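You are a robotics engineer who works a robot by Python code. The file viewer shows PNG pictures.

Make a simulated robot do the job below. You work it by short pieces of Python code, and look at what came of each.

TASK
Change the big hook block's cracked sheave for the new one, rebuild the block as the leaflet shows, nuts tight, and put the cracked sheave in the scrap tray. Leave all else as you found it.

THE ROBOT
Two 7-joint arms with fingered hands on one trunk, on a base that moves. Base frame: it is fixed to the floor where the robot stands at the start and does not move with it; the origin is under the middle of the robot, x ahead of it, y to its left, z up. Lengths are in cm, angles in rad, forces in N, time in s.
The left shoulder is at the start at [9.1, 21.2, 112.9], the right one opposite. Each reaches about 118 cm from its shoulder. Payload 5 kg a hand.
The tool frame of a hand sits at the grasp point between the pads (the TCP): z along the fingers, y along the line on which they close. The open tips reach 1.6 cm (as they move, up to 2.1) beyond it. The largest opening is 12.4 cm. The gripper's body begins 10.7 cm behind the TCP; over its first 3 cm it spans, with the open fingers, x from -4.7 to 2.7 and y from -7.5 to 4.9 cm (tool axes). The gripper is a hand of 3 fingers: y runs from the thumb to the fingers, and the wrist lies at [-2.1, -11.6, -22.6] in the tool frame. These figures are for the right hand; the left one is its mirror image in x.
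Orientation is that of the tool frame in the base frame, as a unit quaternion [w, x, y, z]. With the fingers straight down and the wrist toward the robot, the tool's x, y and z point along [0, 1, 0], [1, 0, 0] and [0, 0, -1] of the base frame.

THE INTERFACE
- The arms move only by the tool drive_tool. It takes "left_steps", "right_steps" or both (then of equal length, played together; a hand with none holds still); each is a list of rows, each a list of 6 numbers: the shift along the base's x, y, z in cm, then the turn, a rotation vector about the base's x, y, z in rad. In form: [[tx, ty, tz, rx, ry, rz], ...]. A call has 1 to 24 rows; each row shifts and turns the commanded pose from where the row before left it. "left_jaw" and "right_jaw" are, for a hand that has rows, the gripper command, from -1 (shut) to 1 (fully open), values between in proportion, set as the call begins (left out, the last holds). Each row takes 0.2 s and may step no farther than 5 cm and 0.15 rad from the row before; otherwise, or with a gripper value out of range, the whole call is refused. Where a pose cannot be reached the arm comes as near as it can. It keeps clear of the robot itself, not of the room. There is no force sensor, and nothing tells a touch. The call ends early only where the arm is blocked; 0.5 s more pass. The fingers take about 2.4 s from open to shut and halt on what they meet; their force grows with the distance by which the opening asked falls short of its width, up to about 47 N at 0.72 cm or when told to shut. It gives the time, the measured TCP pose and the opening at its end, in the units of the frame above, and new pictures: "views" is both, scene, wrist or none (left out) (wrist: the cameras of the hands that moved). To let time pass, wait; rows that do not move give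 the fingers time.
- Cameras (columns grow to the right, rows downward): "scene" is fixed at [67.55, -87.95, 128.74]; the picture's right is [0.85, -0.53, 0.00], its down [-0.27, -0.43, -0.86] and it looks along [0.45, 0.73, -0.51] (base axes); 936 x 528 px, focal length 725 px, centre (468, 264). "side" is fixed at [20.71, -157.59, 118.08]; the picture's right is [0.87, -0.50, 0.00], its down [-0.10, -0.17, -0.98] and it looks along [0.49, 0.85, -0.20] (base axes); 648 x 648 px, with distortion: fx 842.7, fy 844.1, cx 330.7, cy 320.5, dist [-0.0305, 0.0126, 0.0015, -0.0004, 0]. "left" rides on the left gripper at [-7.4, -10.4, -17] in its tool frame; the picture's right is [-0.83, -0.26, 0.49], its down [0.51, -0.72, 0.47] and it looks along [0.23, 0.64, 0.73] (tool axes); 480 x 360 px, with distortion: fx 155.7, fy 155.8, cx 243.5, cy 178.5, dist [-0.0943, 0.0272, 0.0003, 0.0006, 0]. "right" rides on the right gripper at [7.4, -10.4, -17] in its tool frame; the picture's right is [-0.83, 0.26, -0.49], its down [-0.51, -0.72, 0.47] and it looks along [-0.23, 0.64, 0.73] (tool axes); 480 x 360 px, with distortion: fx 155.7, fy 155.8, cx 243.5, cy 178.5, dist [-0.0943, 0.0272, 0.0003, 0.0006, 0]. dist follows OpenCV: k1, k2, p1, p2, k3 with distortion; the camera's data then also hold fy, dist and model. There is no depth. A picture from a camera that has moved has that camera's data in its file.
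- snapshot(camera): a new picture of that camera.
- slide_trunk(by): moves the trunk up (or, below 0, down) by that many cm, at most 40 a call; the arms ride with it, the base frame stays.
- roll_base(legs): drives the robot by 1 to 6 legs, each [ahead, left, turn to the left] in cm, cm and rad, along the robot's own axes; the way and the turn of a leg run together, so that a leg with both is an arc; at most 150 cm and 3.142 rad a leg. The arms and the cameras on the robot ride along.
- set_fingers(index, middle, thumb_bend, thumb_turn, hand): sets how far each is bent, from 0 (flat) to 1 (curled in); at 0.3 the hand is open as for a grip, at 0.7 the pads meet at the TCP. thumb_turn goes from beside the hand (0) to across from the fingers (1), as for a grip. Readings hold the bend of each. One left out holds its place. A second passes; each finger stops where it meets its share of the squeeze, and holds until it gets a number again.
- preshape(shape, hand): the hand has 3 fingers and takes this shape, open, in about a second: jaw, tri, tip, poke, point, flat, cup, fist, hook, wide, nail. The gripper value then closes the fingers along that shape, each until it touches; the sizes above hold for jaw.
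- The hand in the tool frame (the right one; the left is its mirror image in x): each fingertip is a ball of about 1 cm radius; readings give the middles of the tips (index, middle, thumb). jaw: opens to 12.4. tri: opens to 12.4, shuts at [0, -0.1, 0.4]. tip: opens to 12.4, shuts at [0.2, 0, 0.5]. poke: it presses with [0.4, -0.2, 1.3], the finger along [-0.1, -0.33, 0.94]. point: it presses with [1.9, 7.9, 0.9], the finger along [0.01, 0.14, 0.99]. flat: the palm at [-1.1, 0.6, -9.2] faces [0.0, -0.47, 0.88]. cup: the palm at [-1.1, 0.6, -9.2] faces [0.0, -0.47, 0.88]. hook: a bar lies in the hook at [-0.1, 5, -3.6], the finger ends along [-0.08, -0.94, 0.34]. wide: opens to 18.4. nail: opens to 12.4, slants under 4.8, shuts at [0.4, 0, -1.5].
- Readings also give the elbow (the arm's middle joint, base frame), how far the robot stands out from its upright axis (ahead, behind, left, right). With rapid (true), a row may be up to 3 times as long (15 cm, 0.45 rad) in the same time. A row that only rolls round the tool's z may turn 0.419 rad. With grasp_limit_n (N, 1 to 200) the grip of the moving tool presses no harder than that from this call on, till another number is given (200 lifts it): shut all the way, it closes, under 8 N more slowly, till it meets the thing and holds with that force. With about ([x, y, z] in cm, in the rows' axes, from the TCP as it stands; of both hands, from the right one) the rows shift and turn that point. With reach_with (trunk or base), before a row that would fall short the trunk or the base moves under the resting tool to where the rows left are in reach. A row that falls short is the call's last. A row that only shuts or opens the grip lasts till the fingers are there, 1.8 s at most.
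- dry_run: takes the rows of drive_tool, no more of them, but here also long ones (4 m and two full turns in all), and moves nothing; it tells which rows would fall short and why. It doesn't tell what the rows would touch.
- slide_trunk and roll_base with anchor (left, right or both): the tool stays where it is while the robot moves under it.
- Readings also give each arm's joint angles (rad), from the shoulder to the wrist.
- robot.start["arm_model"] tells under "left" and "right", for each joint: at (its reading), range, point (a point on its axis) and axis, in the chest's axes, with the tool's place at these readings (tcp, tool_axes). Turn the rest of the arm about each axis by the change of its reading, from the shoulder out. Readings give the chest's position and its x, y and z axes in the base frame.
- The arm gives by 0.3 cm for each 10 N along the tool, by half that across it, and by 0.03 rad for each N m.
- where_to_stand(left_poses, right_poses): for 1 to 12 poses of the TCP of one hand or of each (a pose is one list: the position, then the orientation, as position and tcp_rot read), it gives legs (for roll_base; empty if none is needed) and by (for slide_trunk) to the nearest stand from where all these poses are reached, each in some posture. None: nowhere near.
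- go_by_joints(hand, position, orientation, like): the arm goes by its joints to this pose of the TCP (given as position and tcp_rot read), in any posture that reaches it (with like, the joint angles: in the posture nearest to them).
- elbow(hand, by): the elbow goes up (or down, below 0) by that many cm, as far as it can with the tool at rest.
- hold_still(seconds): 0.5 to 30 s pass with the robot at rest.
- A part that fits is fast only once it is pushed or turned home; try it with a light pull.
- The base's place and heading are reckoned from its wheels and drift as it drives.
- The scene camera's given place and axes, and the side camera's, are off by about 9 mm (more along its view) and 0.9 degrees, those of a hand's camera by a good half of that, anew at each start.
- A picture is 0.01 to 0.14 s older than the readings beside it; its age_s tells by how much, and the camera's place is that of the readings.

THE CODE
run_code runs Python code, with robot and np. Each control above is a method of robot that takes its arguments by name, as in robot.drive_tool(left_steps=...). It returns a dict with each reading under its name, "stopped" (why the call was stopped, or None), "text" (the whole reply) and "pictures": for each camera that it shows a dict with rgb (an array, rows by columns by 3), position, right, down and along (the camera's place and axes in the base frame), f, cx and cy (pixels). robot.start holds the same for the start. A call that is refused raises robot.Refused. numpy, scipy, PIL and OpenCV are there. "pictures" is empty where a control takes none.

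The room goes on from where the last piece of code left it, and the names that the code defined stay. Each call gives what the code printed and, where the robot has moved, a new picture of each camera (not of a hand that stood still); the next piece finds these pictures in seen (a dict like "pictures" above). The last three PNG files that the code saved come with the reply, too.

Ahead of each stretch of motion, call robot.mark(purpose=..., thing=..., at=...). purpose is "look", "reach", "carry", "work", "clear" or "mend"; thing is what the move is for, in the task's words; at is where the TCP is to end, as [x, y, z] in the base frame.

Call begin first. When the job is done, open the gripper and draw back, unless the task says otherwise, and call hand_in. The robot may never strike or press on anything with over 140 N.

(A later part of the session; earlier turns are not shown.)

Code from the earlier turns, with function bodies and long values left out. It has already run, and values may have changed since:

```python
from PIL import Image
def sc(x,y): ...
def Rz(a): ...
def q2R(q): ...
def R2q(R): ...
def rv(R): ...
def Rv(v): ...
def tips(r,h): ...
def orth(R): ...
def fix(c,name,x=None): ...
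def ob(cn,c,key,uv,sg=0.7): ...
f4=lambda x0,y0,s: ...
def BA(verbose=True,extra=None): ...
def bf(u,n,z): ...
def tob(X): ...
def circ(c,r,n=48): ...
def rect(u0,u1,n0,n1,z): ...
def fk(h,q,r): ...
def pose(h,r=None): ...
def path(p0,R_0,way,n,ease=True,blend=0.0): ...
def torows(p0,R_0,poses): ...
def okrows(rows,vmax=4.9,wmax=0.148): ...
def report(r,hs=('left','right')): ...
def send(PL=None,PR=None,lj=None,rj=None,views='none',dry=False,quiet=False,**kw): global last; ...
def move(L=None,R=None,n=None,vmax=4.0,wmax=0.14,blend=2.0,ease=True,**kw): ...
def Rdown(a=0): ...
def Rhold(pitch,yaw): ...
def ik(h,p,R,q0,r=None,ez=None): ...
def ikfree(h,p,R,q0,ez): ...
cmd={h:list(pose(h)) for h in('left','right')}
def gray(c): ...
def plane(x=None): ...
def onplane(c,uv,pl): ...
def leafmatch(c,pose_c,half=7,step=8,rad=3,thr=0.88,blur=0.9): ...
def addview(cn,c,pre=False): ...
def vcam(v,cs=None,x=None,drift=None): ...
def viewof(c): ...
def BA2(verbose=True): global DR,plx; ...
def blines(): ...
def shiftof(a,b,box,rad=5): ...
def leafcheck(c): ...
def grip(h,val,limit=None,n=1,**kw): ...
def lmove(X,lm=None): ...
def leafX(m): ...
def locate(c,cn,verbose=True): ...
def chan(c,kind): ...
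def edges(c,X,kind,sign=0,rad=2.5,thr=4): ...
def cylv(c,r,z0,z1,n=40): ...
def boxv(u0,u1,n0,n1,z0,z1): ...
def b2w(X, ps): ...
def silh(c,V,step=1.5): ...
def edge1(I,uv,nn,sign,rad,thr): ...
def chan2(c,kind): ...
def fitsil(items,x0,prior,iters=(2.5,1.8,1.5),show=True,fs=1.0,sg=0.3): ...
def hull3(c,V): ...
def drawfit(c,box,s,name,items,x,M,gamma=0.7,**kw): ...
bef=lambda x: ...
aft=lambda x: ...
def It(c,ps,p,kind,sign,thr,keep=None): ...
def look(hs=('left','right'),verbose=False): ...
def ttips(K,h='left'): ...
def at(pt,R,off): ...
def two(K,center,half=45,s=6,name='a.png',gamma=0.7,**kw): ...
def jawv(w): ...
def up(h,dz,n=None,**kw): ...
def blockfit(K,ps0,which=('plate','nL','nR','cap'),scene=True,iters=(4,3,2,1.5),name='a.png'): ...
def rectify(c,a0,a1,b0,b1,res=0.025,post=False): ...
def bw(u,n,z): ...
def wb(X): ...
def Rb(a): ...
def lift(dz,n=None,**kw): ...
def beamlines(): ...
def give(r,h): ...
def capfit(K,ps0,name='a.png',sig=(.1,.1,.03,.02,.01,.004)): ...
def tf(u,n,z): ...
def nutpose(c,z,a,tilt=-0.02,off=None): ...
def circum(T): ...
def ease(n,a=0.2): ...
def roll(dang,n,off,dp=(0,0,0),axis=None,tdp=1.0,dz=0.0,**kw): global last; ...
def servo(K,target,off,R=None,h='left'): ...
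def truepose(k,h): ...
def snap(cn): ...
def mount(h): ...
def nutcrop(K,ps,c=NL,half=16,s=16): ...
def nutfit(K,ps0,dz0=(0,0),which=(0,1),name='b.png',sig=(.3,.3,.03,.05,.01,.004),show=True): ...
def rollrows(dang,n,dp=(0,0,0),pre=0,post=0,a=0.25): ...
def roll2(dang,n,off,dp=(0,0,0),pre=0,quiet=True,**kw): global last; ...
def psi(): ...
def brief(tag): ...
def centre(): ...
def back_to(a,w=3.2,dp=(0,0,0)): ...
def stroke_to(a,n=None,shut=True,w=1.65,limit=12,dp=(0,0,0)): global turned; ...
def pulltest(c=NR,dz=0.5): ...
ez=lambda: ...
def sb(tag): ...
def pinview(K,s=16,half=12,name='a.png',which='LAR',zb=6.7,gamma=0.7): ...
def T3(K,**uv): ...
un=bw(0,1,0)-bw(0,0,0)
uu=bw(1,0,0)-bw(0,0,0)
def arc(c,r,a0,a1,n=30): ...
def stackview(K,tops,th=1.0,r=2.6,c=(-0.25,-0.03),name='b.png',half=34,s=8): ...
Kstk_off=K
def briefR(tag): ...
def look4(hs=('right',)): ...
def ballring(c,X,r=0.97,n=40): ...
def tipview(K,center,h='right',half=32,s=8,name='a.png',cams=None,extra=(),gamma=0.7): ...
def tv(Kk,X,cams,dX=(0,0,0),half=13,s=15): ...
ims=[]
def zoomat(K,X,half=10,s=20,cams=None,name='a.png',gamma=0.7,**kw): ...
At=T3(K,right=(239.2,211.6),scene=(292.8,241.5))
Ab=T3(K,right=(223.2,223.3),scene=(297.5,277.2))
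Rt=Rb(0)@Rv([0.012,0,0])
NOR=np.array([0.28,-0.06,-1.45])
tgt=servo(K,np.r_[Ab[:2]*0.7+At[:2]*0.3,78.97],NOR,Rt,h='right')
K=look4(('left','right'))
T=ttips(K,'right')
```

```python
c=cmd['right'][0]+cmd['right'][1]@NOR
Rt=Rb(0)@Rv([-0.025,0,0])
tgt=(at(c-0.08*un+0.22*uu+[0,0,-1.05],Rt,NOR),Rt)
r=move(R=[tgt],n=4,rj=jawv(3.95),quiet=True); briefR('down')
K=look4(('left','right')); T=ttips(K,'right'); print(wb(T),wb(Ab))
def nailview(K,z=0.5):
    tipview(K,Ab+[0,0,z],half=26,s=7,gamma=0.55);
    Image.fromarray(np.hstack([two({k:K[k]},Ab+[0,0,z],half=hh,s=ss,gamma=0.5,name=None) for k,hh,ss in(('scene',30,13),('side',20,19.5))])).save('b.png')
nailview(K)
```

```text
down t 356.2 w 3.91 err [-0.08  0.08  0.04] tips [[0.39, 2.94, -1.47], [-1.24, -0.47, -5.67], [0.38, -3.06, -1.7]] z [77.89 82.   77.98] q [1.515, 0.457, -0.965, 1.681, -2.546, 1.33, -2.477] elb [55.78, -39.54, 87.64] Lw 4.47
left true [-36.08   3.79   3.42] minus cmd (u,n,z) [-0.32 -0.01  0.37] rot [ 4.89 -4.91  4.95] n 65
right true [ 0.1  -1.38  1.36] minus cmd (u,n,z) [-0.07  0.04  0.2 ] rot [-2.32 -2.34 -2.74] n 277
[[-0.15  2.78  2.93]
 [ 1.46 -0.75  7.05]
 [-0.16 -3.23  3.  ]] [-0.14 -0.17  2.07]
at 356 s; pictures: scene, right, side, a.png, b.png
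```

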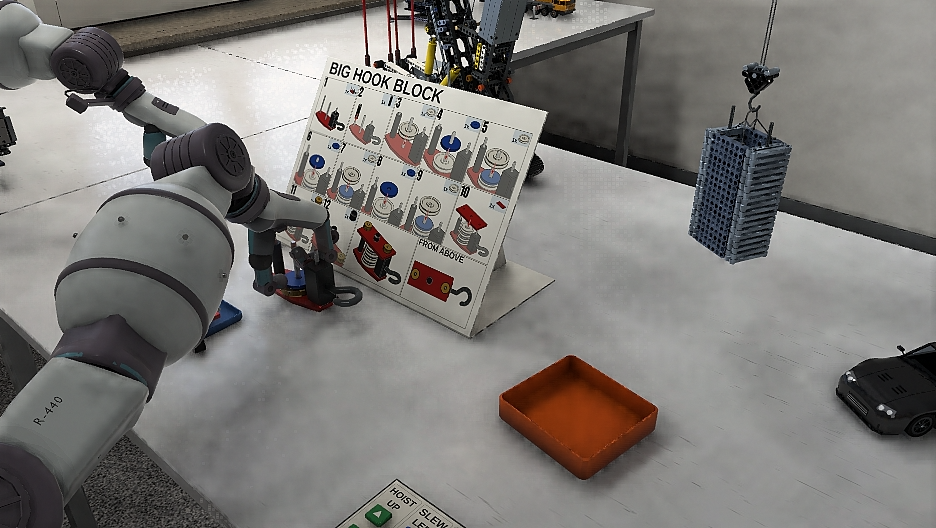

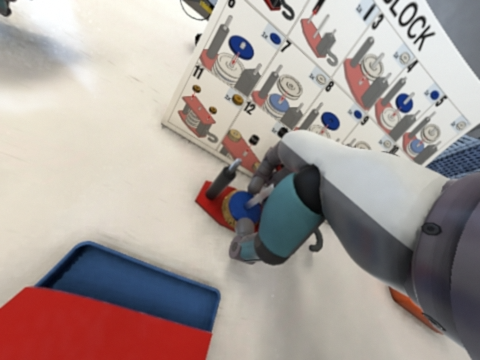

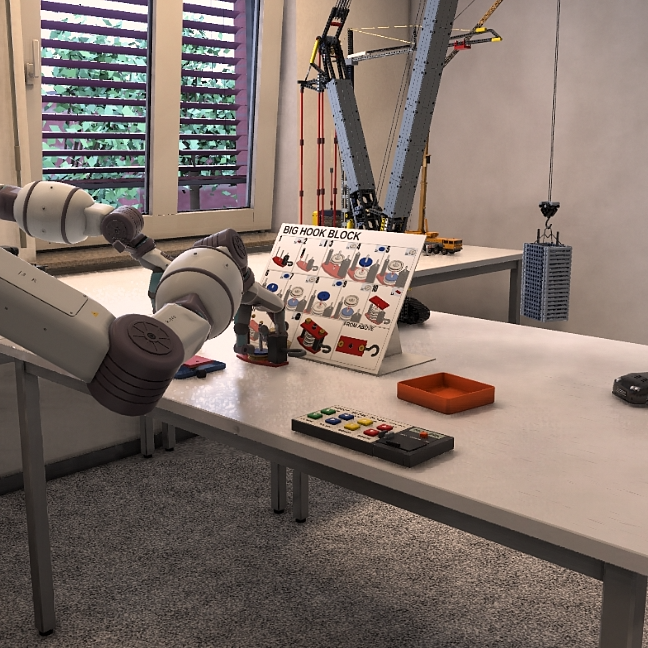

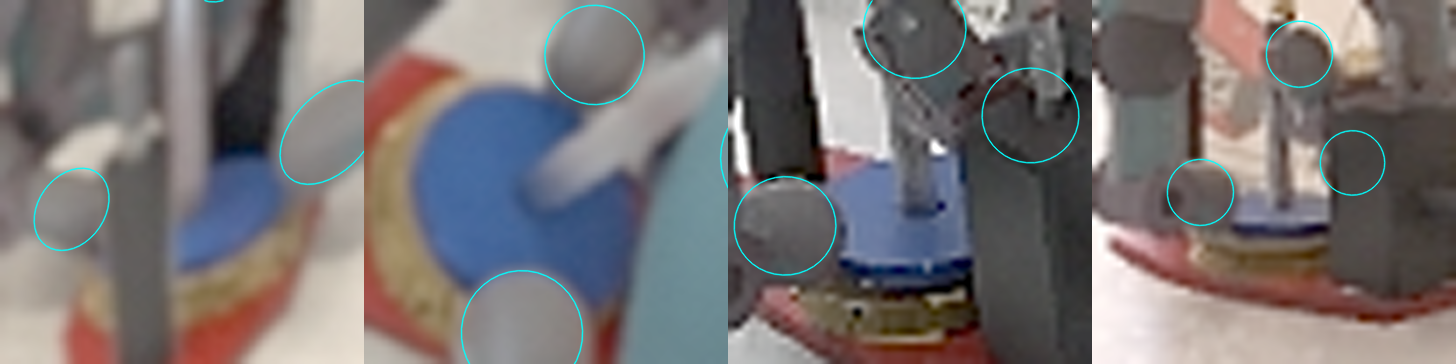

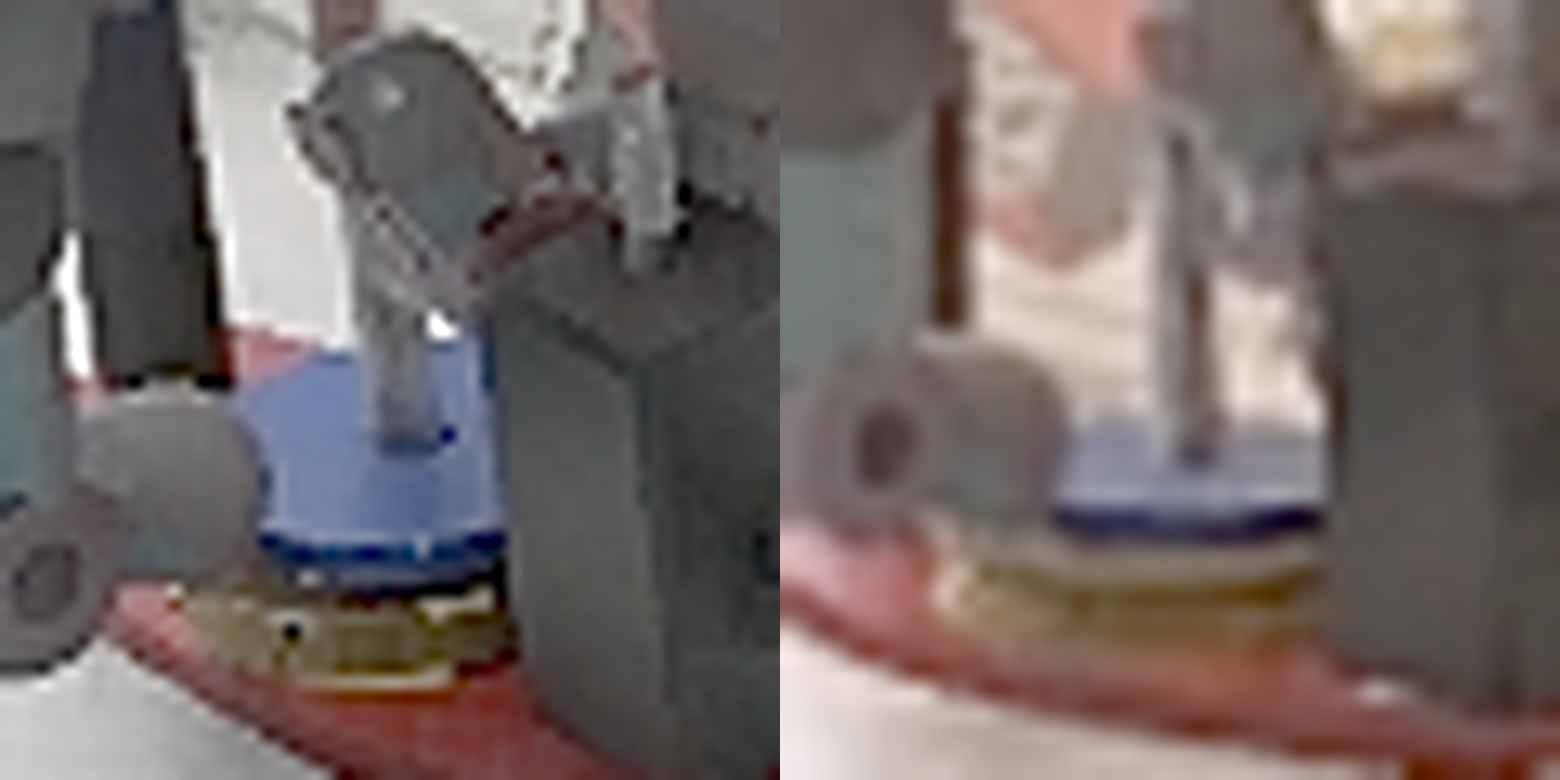

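```python
r=up('right',-0.13,n=2,quiet=True); briefR('touch')
K=look4(); print(wb(ttips(K,'right')))
r=grip('right',jawv(2.0),limit=5,n=3,quiet=True); briefR('grip')
K=look4(('left','right')); print(wb(ttips(K,'right')))
nailview(K)
sp_on=[x.copy() for x in cmd['right']]; Ksp_on=K
```

```text
touch t 357.0 w 3.92 err [-0.13  0.01  0.15] tips [[0.39, 2.94, -1.47], [-1.24, -0.47, -5.67], [0.38, -3.06, -1.7]] z [77.87 81.98 77.96] q [1.513, 0.459, -0.965, 1.681, -2.546, 1.328, -2.477] elb [55.32, -39.84, 87.46] Lw 4.53
right true [ 0.19 -1.44  1.24] minus cmd (u,n,z) [ 0.02 -0.03  0.21] rot [-2.07 -2.13 -3.16] n 283
[[-0.06  2.71  2.82]
 [ 1.55 -0.81  6.93]
 [-0.07 -3.29  2.89]]
grip t 358.5 w 3.8 err [-0.13  0.02  0.17] tips [[0.39, 2.94, -1.47], [-1.27, -0.5, -6.65], [0.25, -2.98, -1.6]] z [77.89 82.98 77.88] q [1.513, 0.459, -0.965, 1.681, -2.546, 1.328, -2.477] elb [55.7, -39.4, 87.54] Lw 4.59
left true [-36.06   3.79   3.41] minus cmd (u,n,z) [-0.3  -0.01  0.36] rot [ 4.93 -4.82  4.82] n 65
right true [ 0.18 -1.43  1.27] minus cmd (u,n,z) [ 0.01 -0.02  0.23] rot [-2.16 -1.55 -3.34] n 283
[[-0.07  2.72  2.84]
 [ 1.56 -0.85  7.93]
 [ 0.05 -3.2   2.81]]
at 359 s; pictures: scene, side, a.png, b.png
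```

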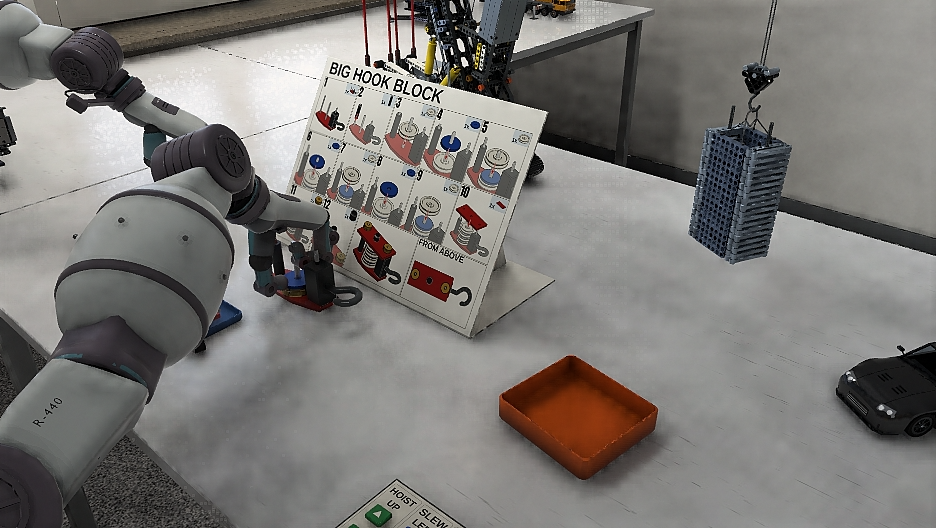

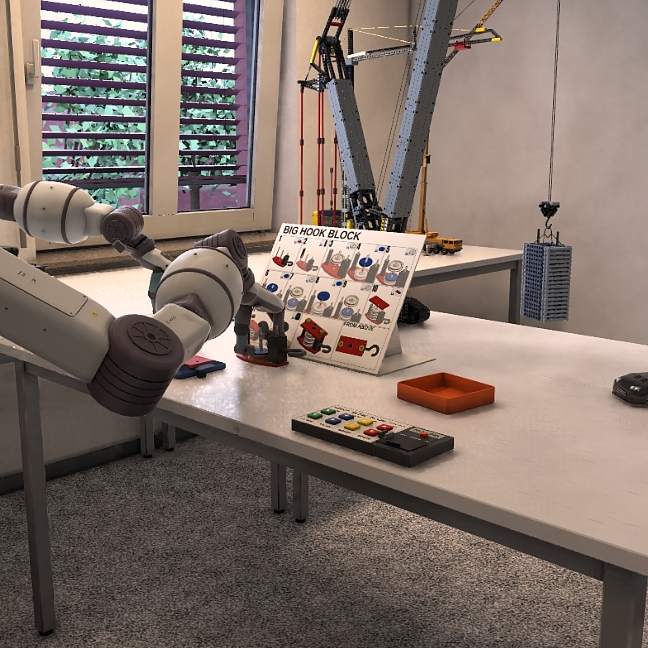

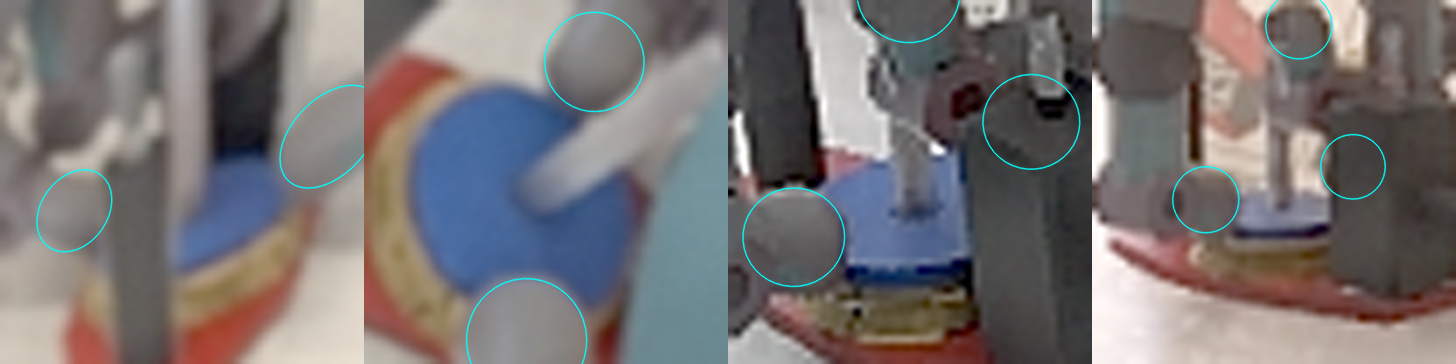

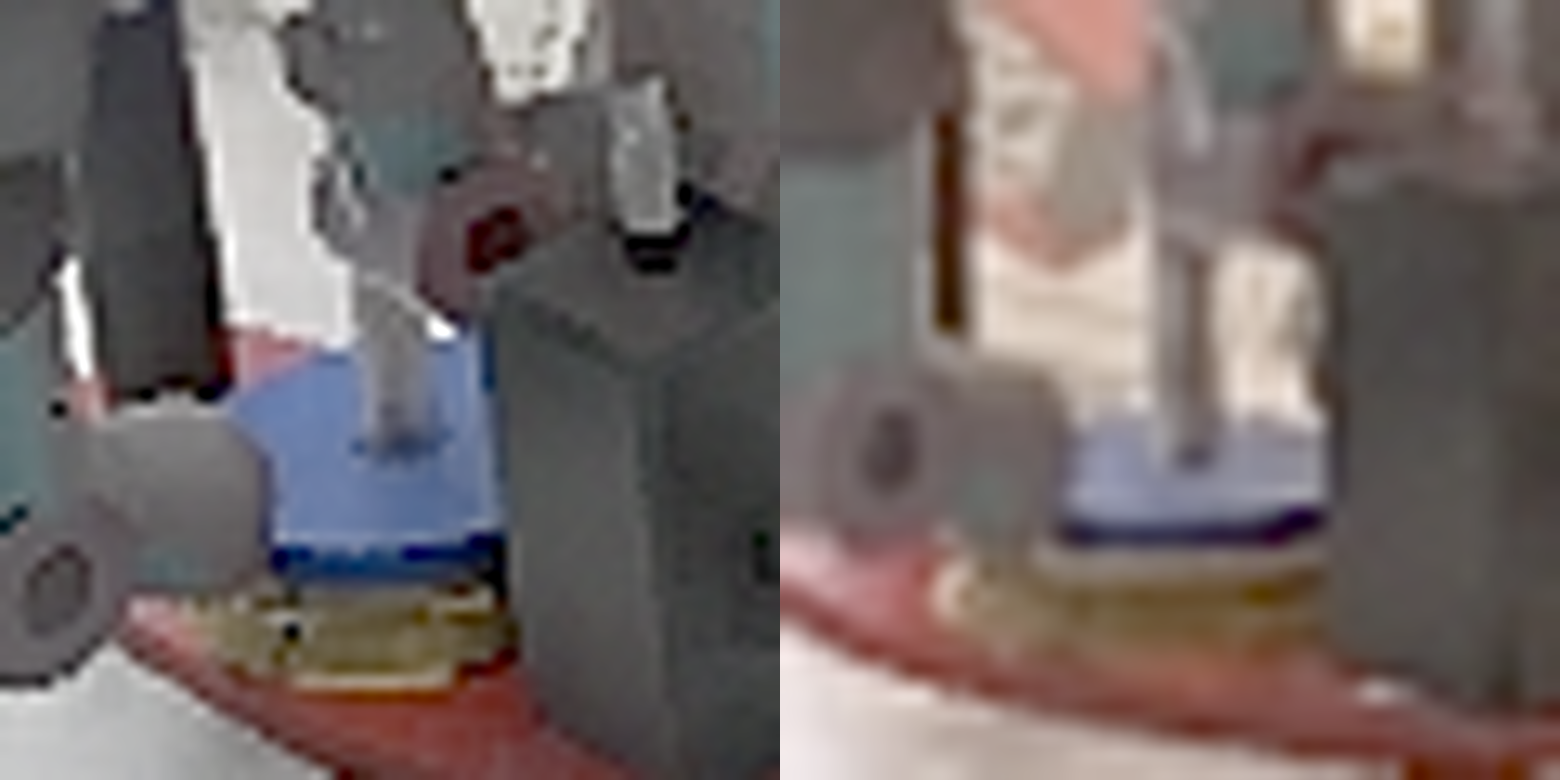

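```python
robot.mark(purpose='carry',thing='blue spacer',at=[77.6,19.0,76.5])
p0=cmd['right'][0].copy()
r=send(PR=[(p0+[0,0,z],Rt) for z in (0.1,0.3,0.6,1.0)],quiet=True); briefR('lift')
K=look4(('left','right')); print(wb(ttips(K,'right')))
nailview(K,1.0)
```

```text
lift t 359.7 w 3.78 err [-0.25 -0.15 -0.13] tips [[0.39, 2.94, -1.47], [-1.22, -0.39, -6.95], [0.25, -2.98, -1.6]] z [78.59 83.98 78.58] q [1.522, 0.461, -0.963, 1.688, -2.538, 1.339, -2.475] elb [55.73, -39.55, 88.07] Lw 4.59
left true [-36.06   3.79   3.41] minus cmd (u,n,z) [-0.3  -0.01  0.36] rot [ 4.81 -5.02  5.26] n 64
right true [ 0.21 -1.47  2.11] minus cmd (u,n,z) [ 0.04 -0.05  0.07] rot [-1.37 -2.64 -3.32] n 275
[[-0.04  2.68  3.68]
 [ 1.54 -0.8   9.07]
 [ 0.08 -3.24  3.65]]
at 360 s; pictures: scene, right, side, a.png, b.png
```

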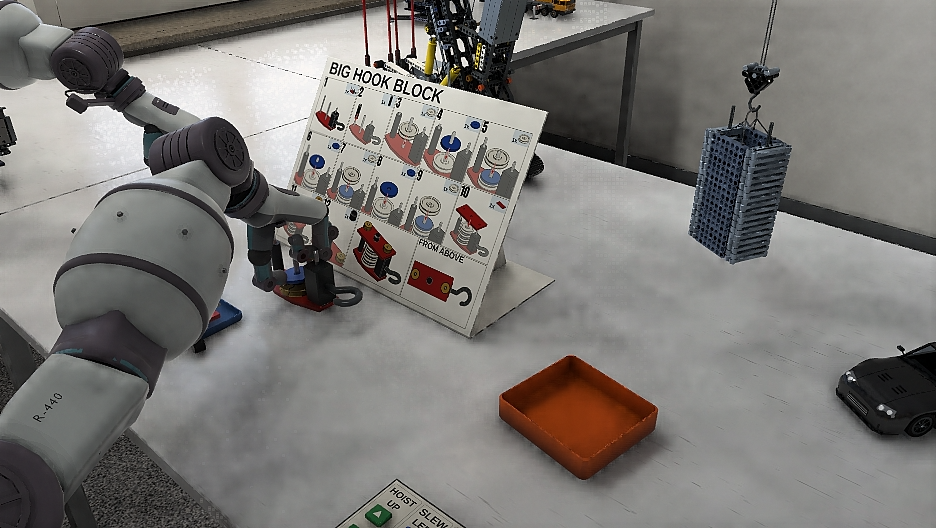

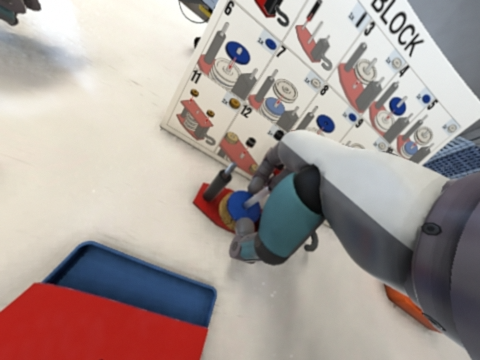

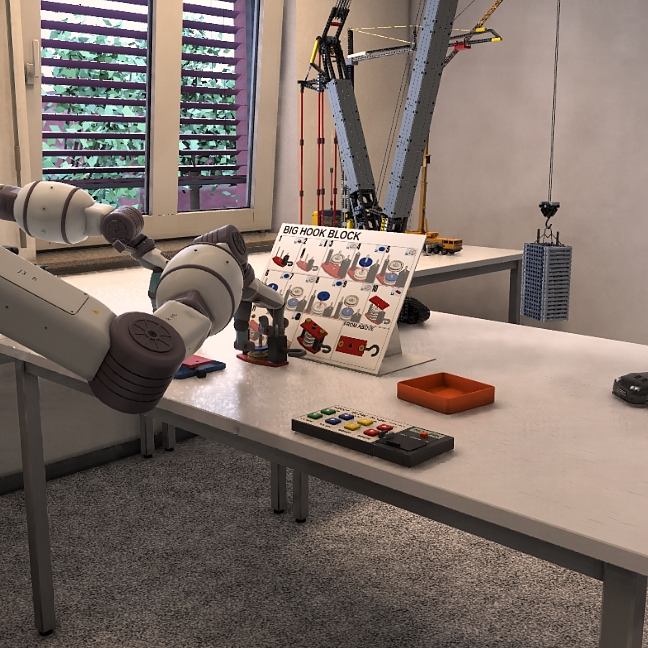

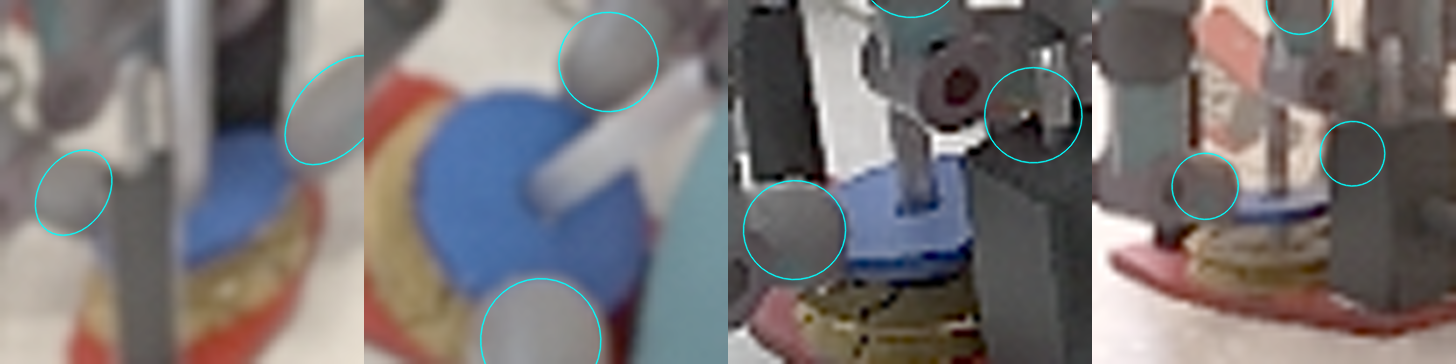

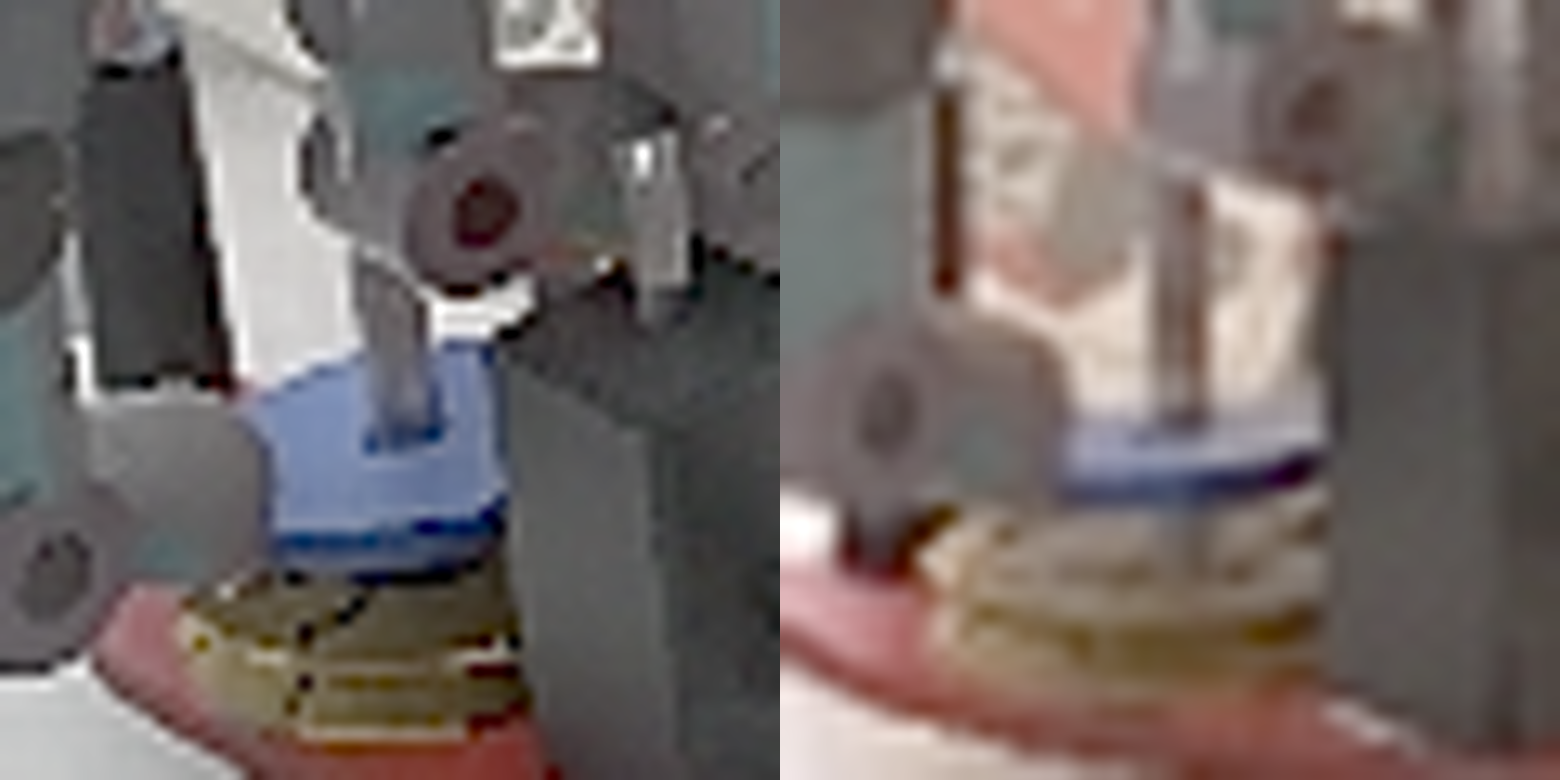

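```python
r=up('right',6.2,n=13,quiet=True); briefR('lift')
K=look4(('left','right')); print(wb(ttips(K,'right')))
nailview(K,6.5)
Ksp_off=K
```

```text
lift t 362.5 w 3.68 err [-0.07 -0.08  0.15] tips [[0.44, 2.91, -1.44], [-1.22, -0.39, -6.95], [0.25, -2.98, -1.6]] z [85.04 90.46 85.06] q [1.592, 0.456, -0.934, 1.716, -2.482, 1.426, -2.478] elb [57.26, -39.46, 90.62] Lw 4.59
left true [-36.06   3.78   3.4 ] minus cmd (u,n,z) [-0.3  -0.02  0.35] rot [ 4.74 -5.    5.26] n 68
right true [ 0.19 -1.38  8.32] minus cmd (u,n,z) [0.02 0.03 0.09] rot [-1.55 -3.14 -3.09] n 191
[[-0.16  2.71  9.87]
 [ 1.48 -0.74 15.29]
 [ 0.01 -3.18  9.87]]
at 363 s; pictures: scene, right, side, a.png, b.png
```

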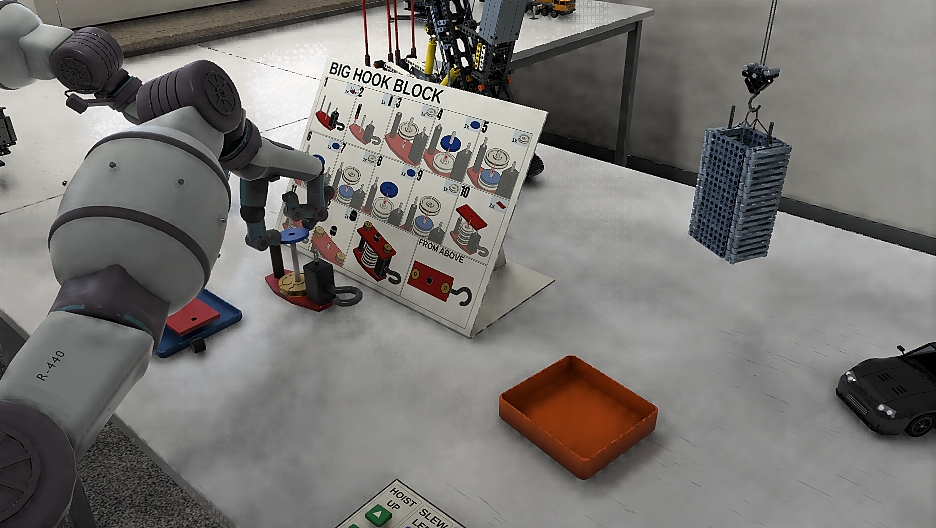

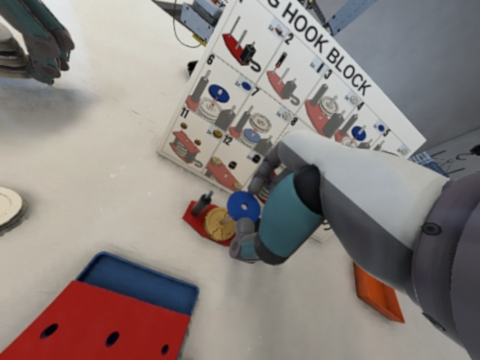

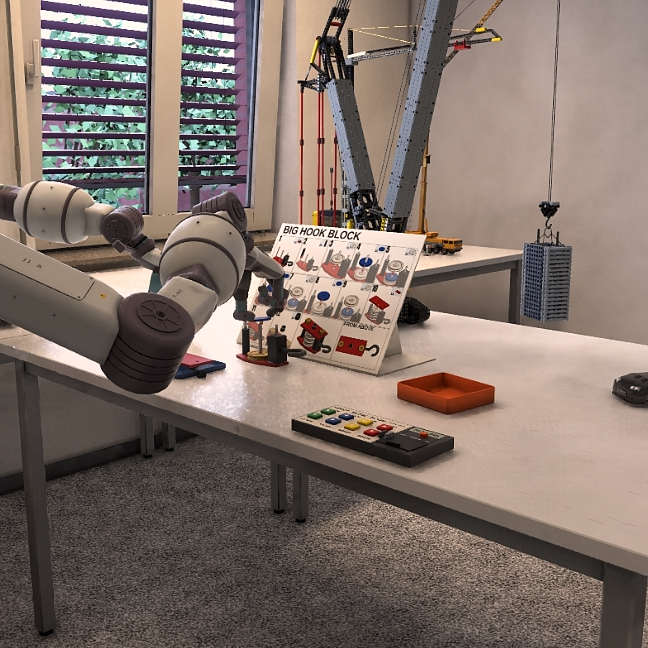

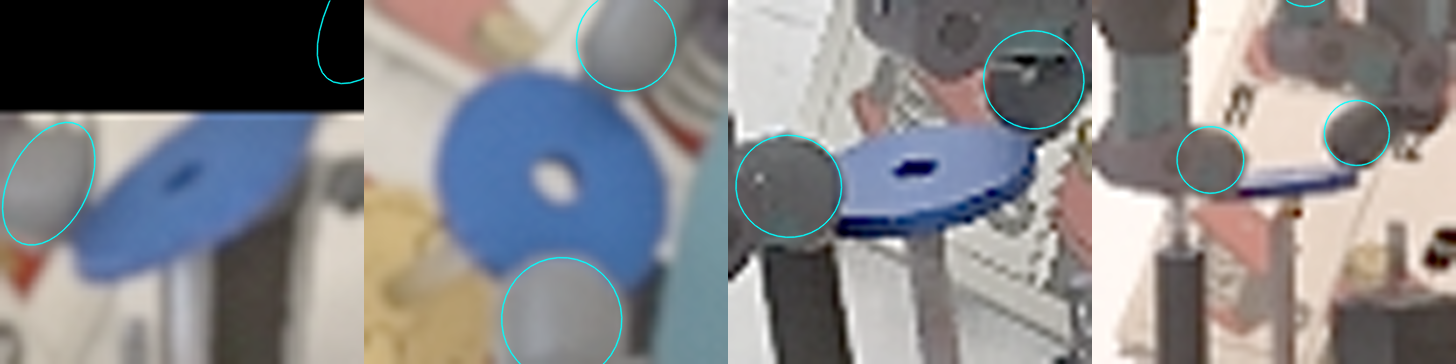

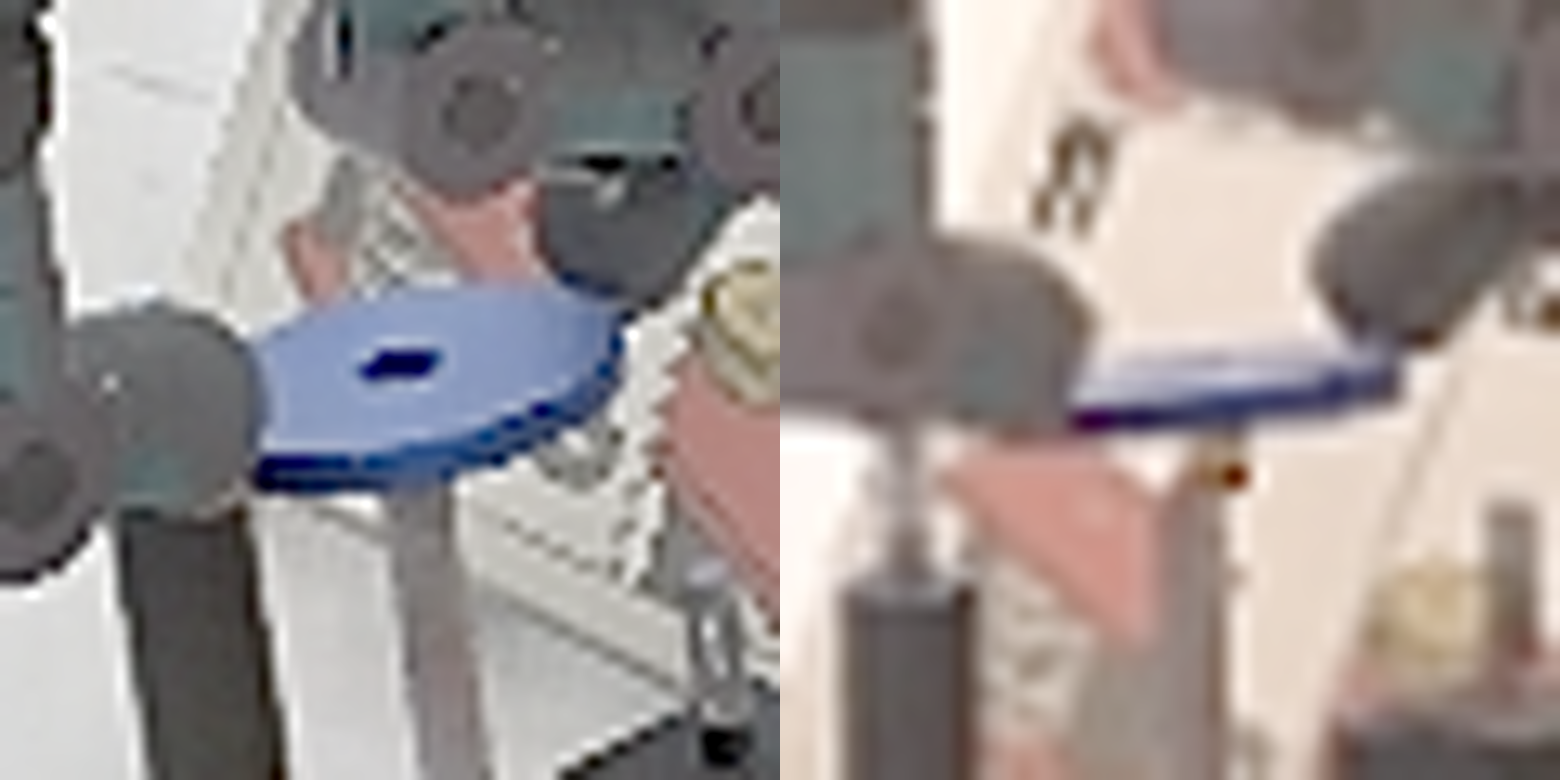

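```python
N0=np.array([77.58,18.95,76.2]); Xs=Ab+[0,0,7.0]
a=two({'left':K['left'],'scene':Kstk_off['scene']},N0,half=36,s=11,gamma=0.9,grid=5,name='a.png',pts=N0[None])
zoomat(K,[Xs],half=10,s=22,cams=('right','scene','left'),name='b.png')
```

```text
at 363 s; pictures: a.png, b.png
```

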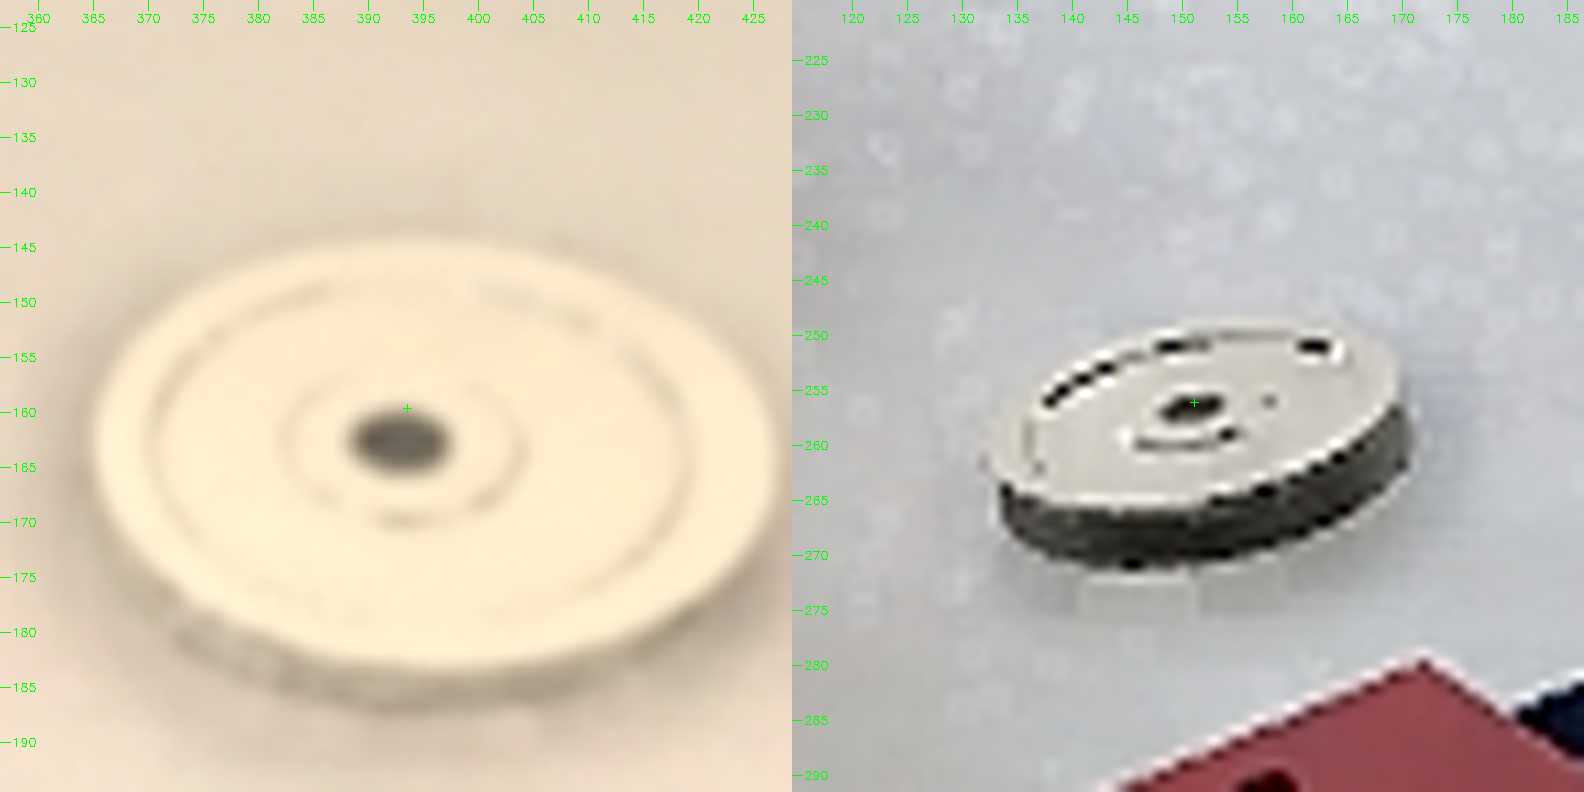

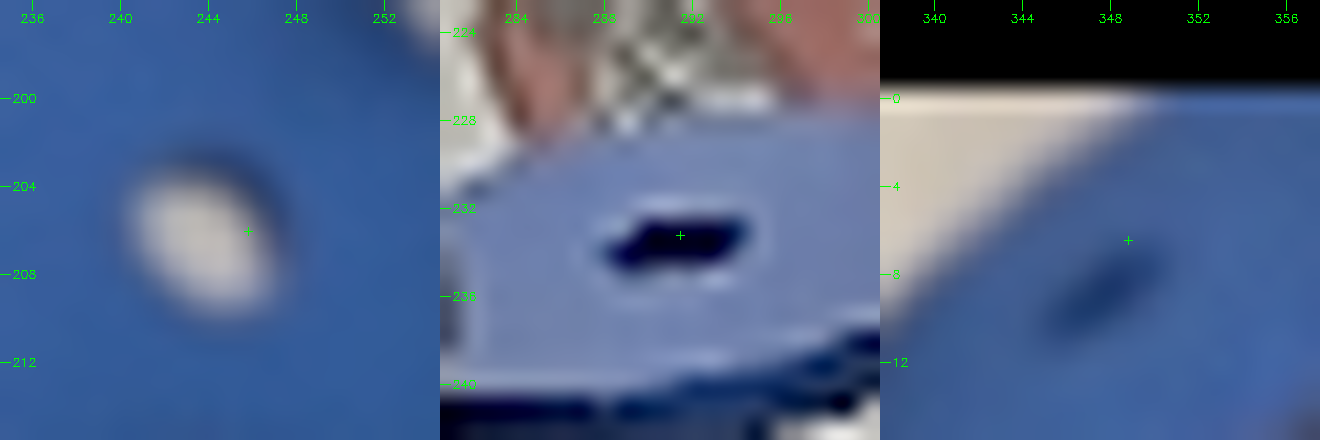

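```python
Xs=T3(K,right=(244.0,206.0),scene=(291.3,233.5),left=(347.7,8.9))
Nh=T3({'left':K['left'],'scene':Kstk_off['scene']},left=(393.0,162.8),scene=(150.8,256.7))
p,R=K['right']['tp']; SPO=R.T@(Xs-p); print('spacer hole in tool',SPO)
RtN=Rz(0.3)@Rt
tgt=servo(K,np.r_[Nh[:2],76.22+0.35+0.9],SPO,RtN,h='right'); print(tgt[0])
p0=cmd['right'][0].copy()
way=[(p0+[-2.5,0.5,1.0],Rt),(np.r_[0.3*p0[:2]+0.7*tgt[0][:2],82.5],Rz(0.25)@Rt),(tgt[0]+[0,0,2.5],RtN),tgt]
robot.mark(purpose='carry',thing='blue spacer',at=[float(v) for v in tgt[0]])
r=move(R=way,n=16,blend=2.0,dry=True)
if 'every row is in reach' in r['text']:
    r=move(R=way,n=16,blend=2.0)
    K=look4(('left','right'))
    two({k:K[k] for k in('left','right','scene')},Nh+[0,0,0.6],half=40,s=6,gamma=0.8,grid=10,name='a.png')
```

```text
[93.73 -0.24 84.03] blk [-0.36 -0.14  8.9 ] [[0.1, -0.5], [-0.1, 0.3], [0.3, -0.2]]
[77.51 19.21 75.97] blk [-23.51 -10.23   0.64] [[-0.4, -0.2], [-0.3, 0.1]]
spacer hole in tool [ 0.63  0.03 -0.55]
[77.8  18.69 76.83]
every row is in reach
right fingertips at the last pose, as now bent (base frame): [[79.9, 20.6, 78.4], [78.0, 17.2, 83.8], [75.1, 17.3, 78.4]]
t 366.2 stopped None
right pos [77.61 18.61 76.8 ] blk [-23.26 -11.05   1.65] err [-0.19 -0.08 -0.03] rot err(mrad) [2.5  0.47 1.46] w 3.66 
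   tips [[0.44, 2.91, -1.44], [-1.22, -0.39, -6.95], [0.25, -2.98, -1.6]] bend [0.69, 1.0, 0.5, 1.0] elb [57.2, -30.08, 85.12] q [1.501, 0.26, -1.131, 1.874, -2.595, 1.436, -2.421]
left true [-36.06   3.79   3.41] minus cmd (u,n,z) [-0.31 -0.01  0.36] rot [ 4.78 -4.71  4.87] n 74
right true [-23.26 -10.83   1.85] minus cmd (u,n,z) [0.02 0.01 0.17] rot [0.71 2.62 1.3 ] n 53
at 366 s; pictures: scene, right, side, a.png
```

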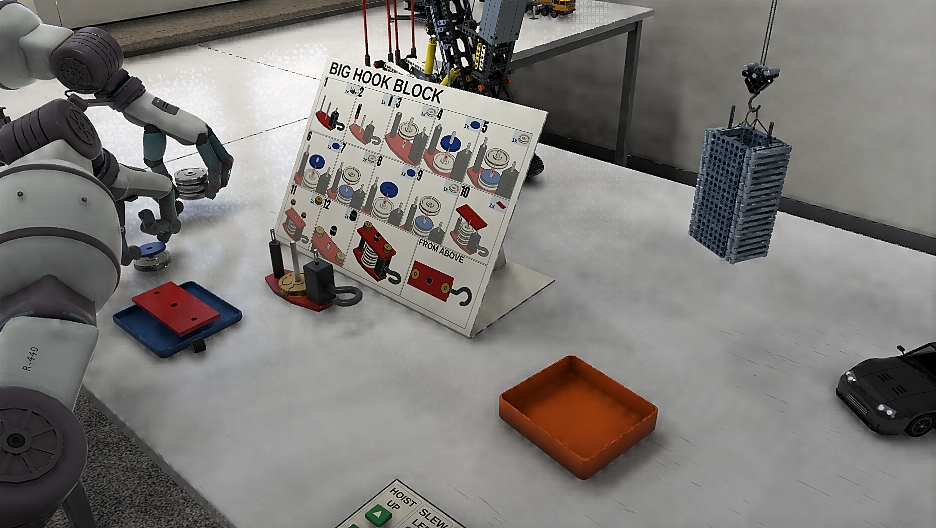

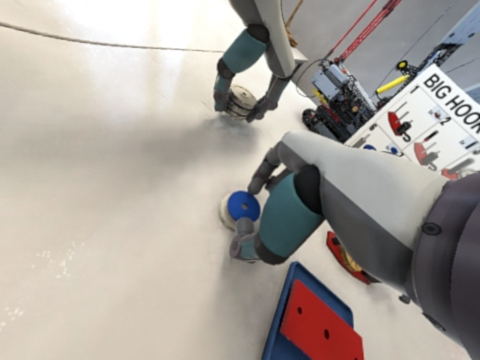

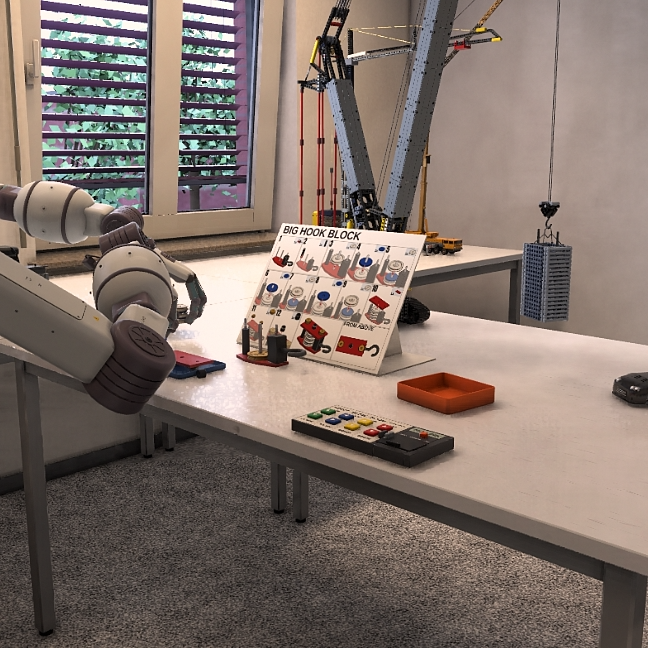

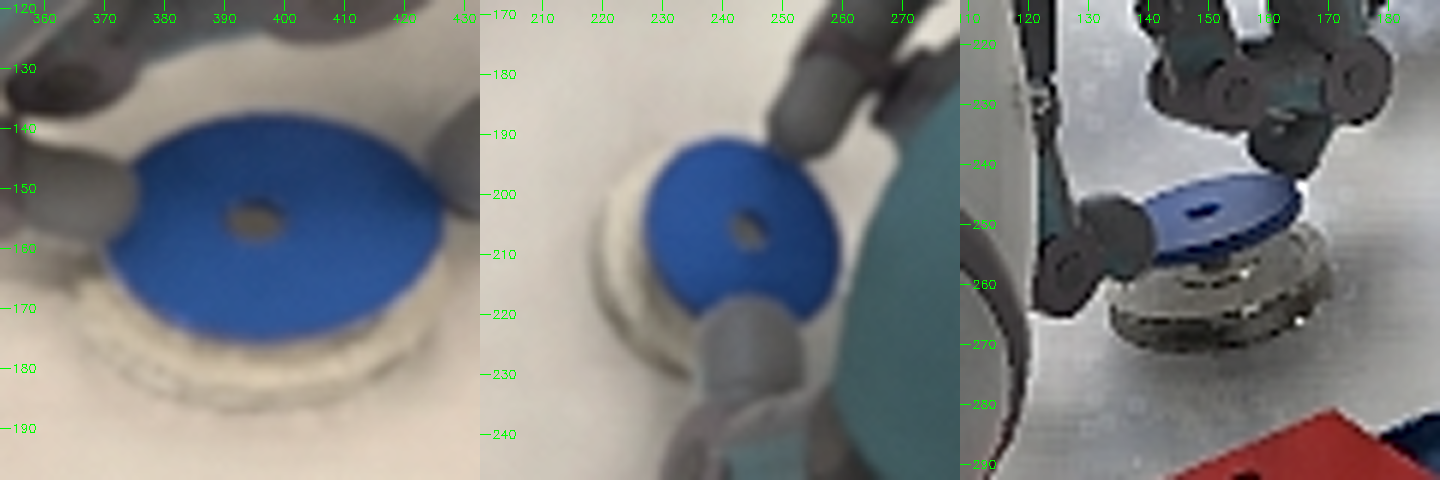

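```python
zoomat(K,[Nh+[0,0,1.5]],half=10,s=22,cams=('left','right','scene'),name='b.png',gamma=0.8)
Xs=T3(K,left=(395.2,155.3),scene=(149.2,247.6)); print(Xs-Nh)
X2=T3(K,left=(395.2,155.3),scene=(149.2,247.6),right=(244.3,205.8))
```

```text
[77.58 19.27 77.49] blk [-23.56 -10.15   2.15] [[-0.7, -0.3], [-0.5, 0.2]]
[0.07 0.06 1.51]
[77.58 19.21 77.47] blk [-23.5  -10.17   2.14] [[-0.4, -0.6], [-0.4, 0.4], [-0.1, -0.4]]
at 366 s; pictures: b.png
```

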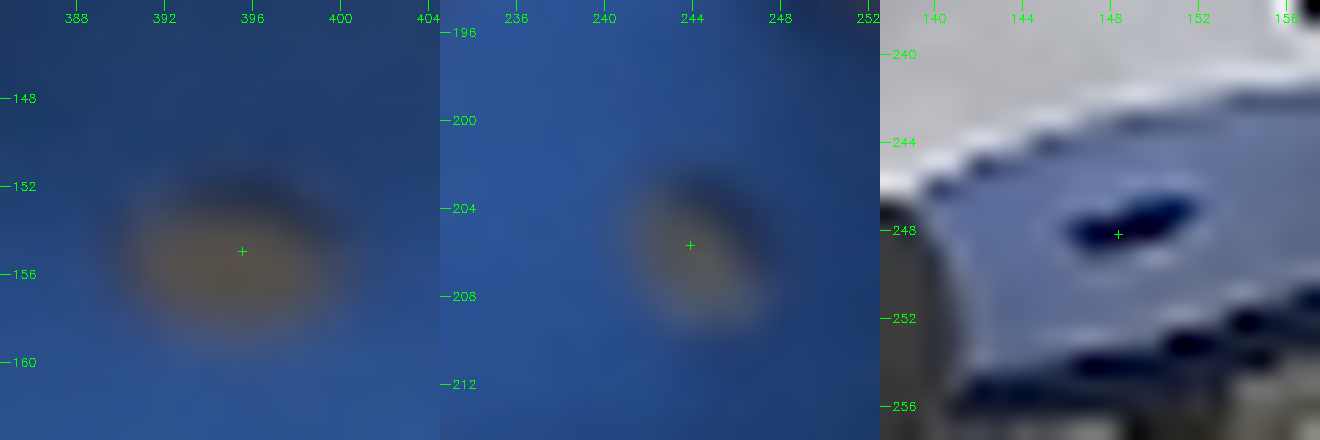

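```python
r=move(R=[(cmd['right'][0]+[-0.06,-0.05,-1.08],RtN)],n=5,quiet=True); briefR('down')
K=look4(('left','right'))
two({k:K[k] for k in('left','right','scene')},Nh+[0,0,0.3],half=36,s=7,gamma=0.8,grid=10,name='a.png')
zoomat(K,[Nh+[0,0,0.35]],half=10,s=22,cams=('left','right','scene'),name='b.png',gamma=0.8)
```

```text
down t 367.5 w 3.62 err [-0.15 -0.09  0.09] tips [[0.44, 2.91, -1.44], [-1.22, -0.39, -6.95], [0.25, -2.98, -1.6]] z [77.35 82.77 77.38] q [1.491, 0.264, -1.141, 1.871, -2.608, 1.421, -2.417] elb [56.82, -30.34, 84.57] Lw 4.44
left true [-36.07   3.8    3.41] minus cmd (u,n,z) [-0.31 -0.    0.36] rot [ 4.84 -4.76  4.82] n 74
right true [-23.21 -10.91   0.77] minus cmd (u,n,z) [ 0.04 -0.    0.17] rot [-0.04  0.82  2.47] n 58
at 368 s; pictures: scene, right, side, a.png, b.png
```

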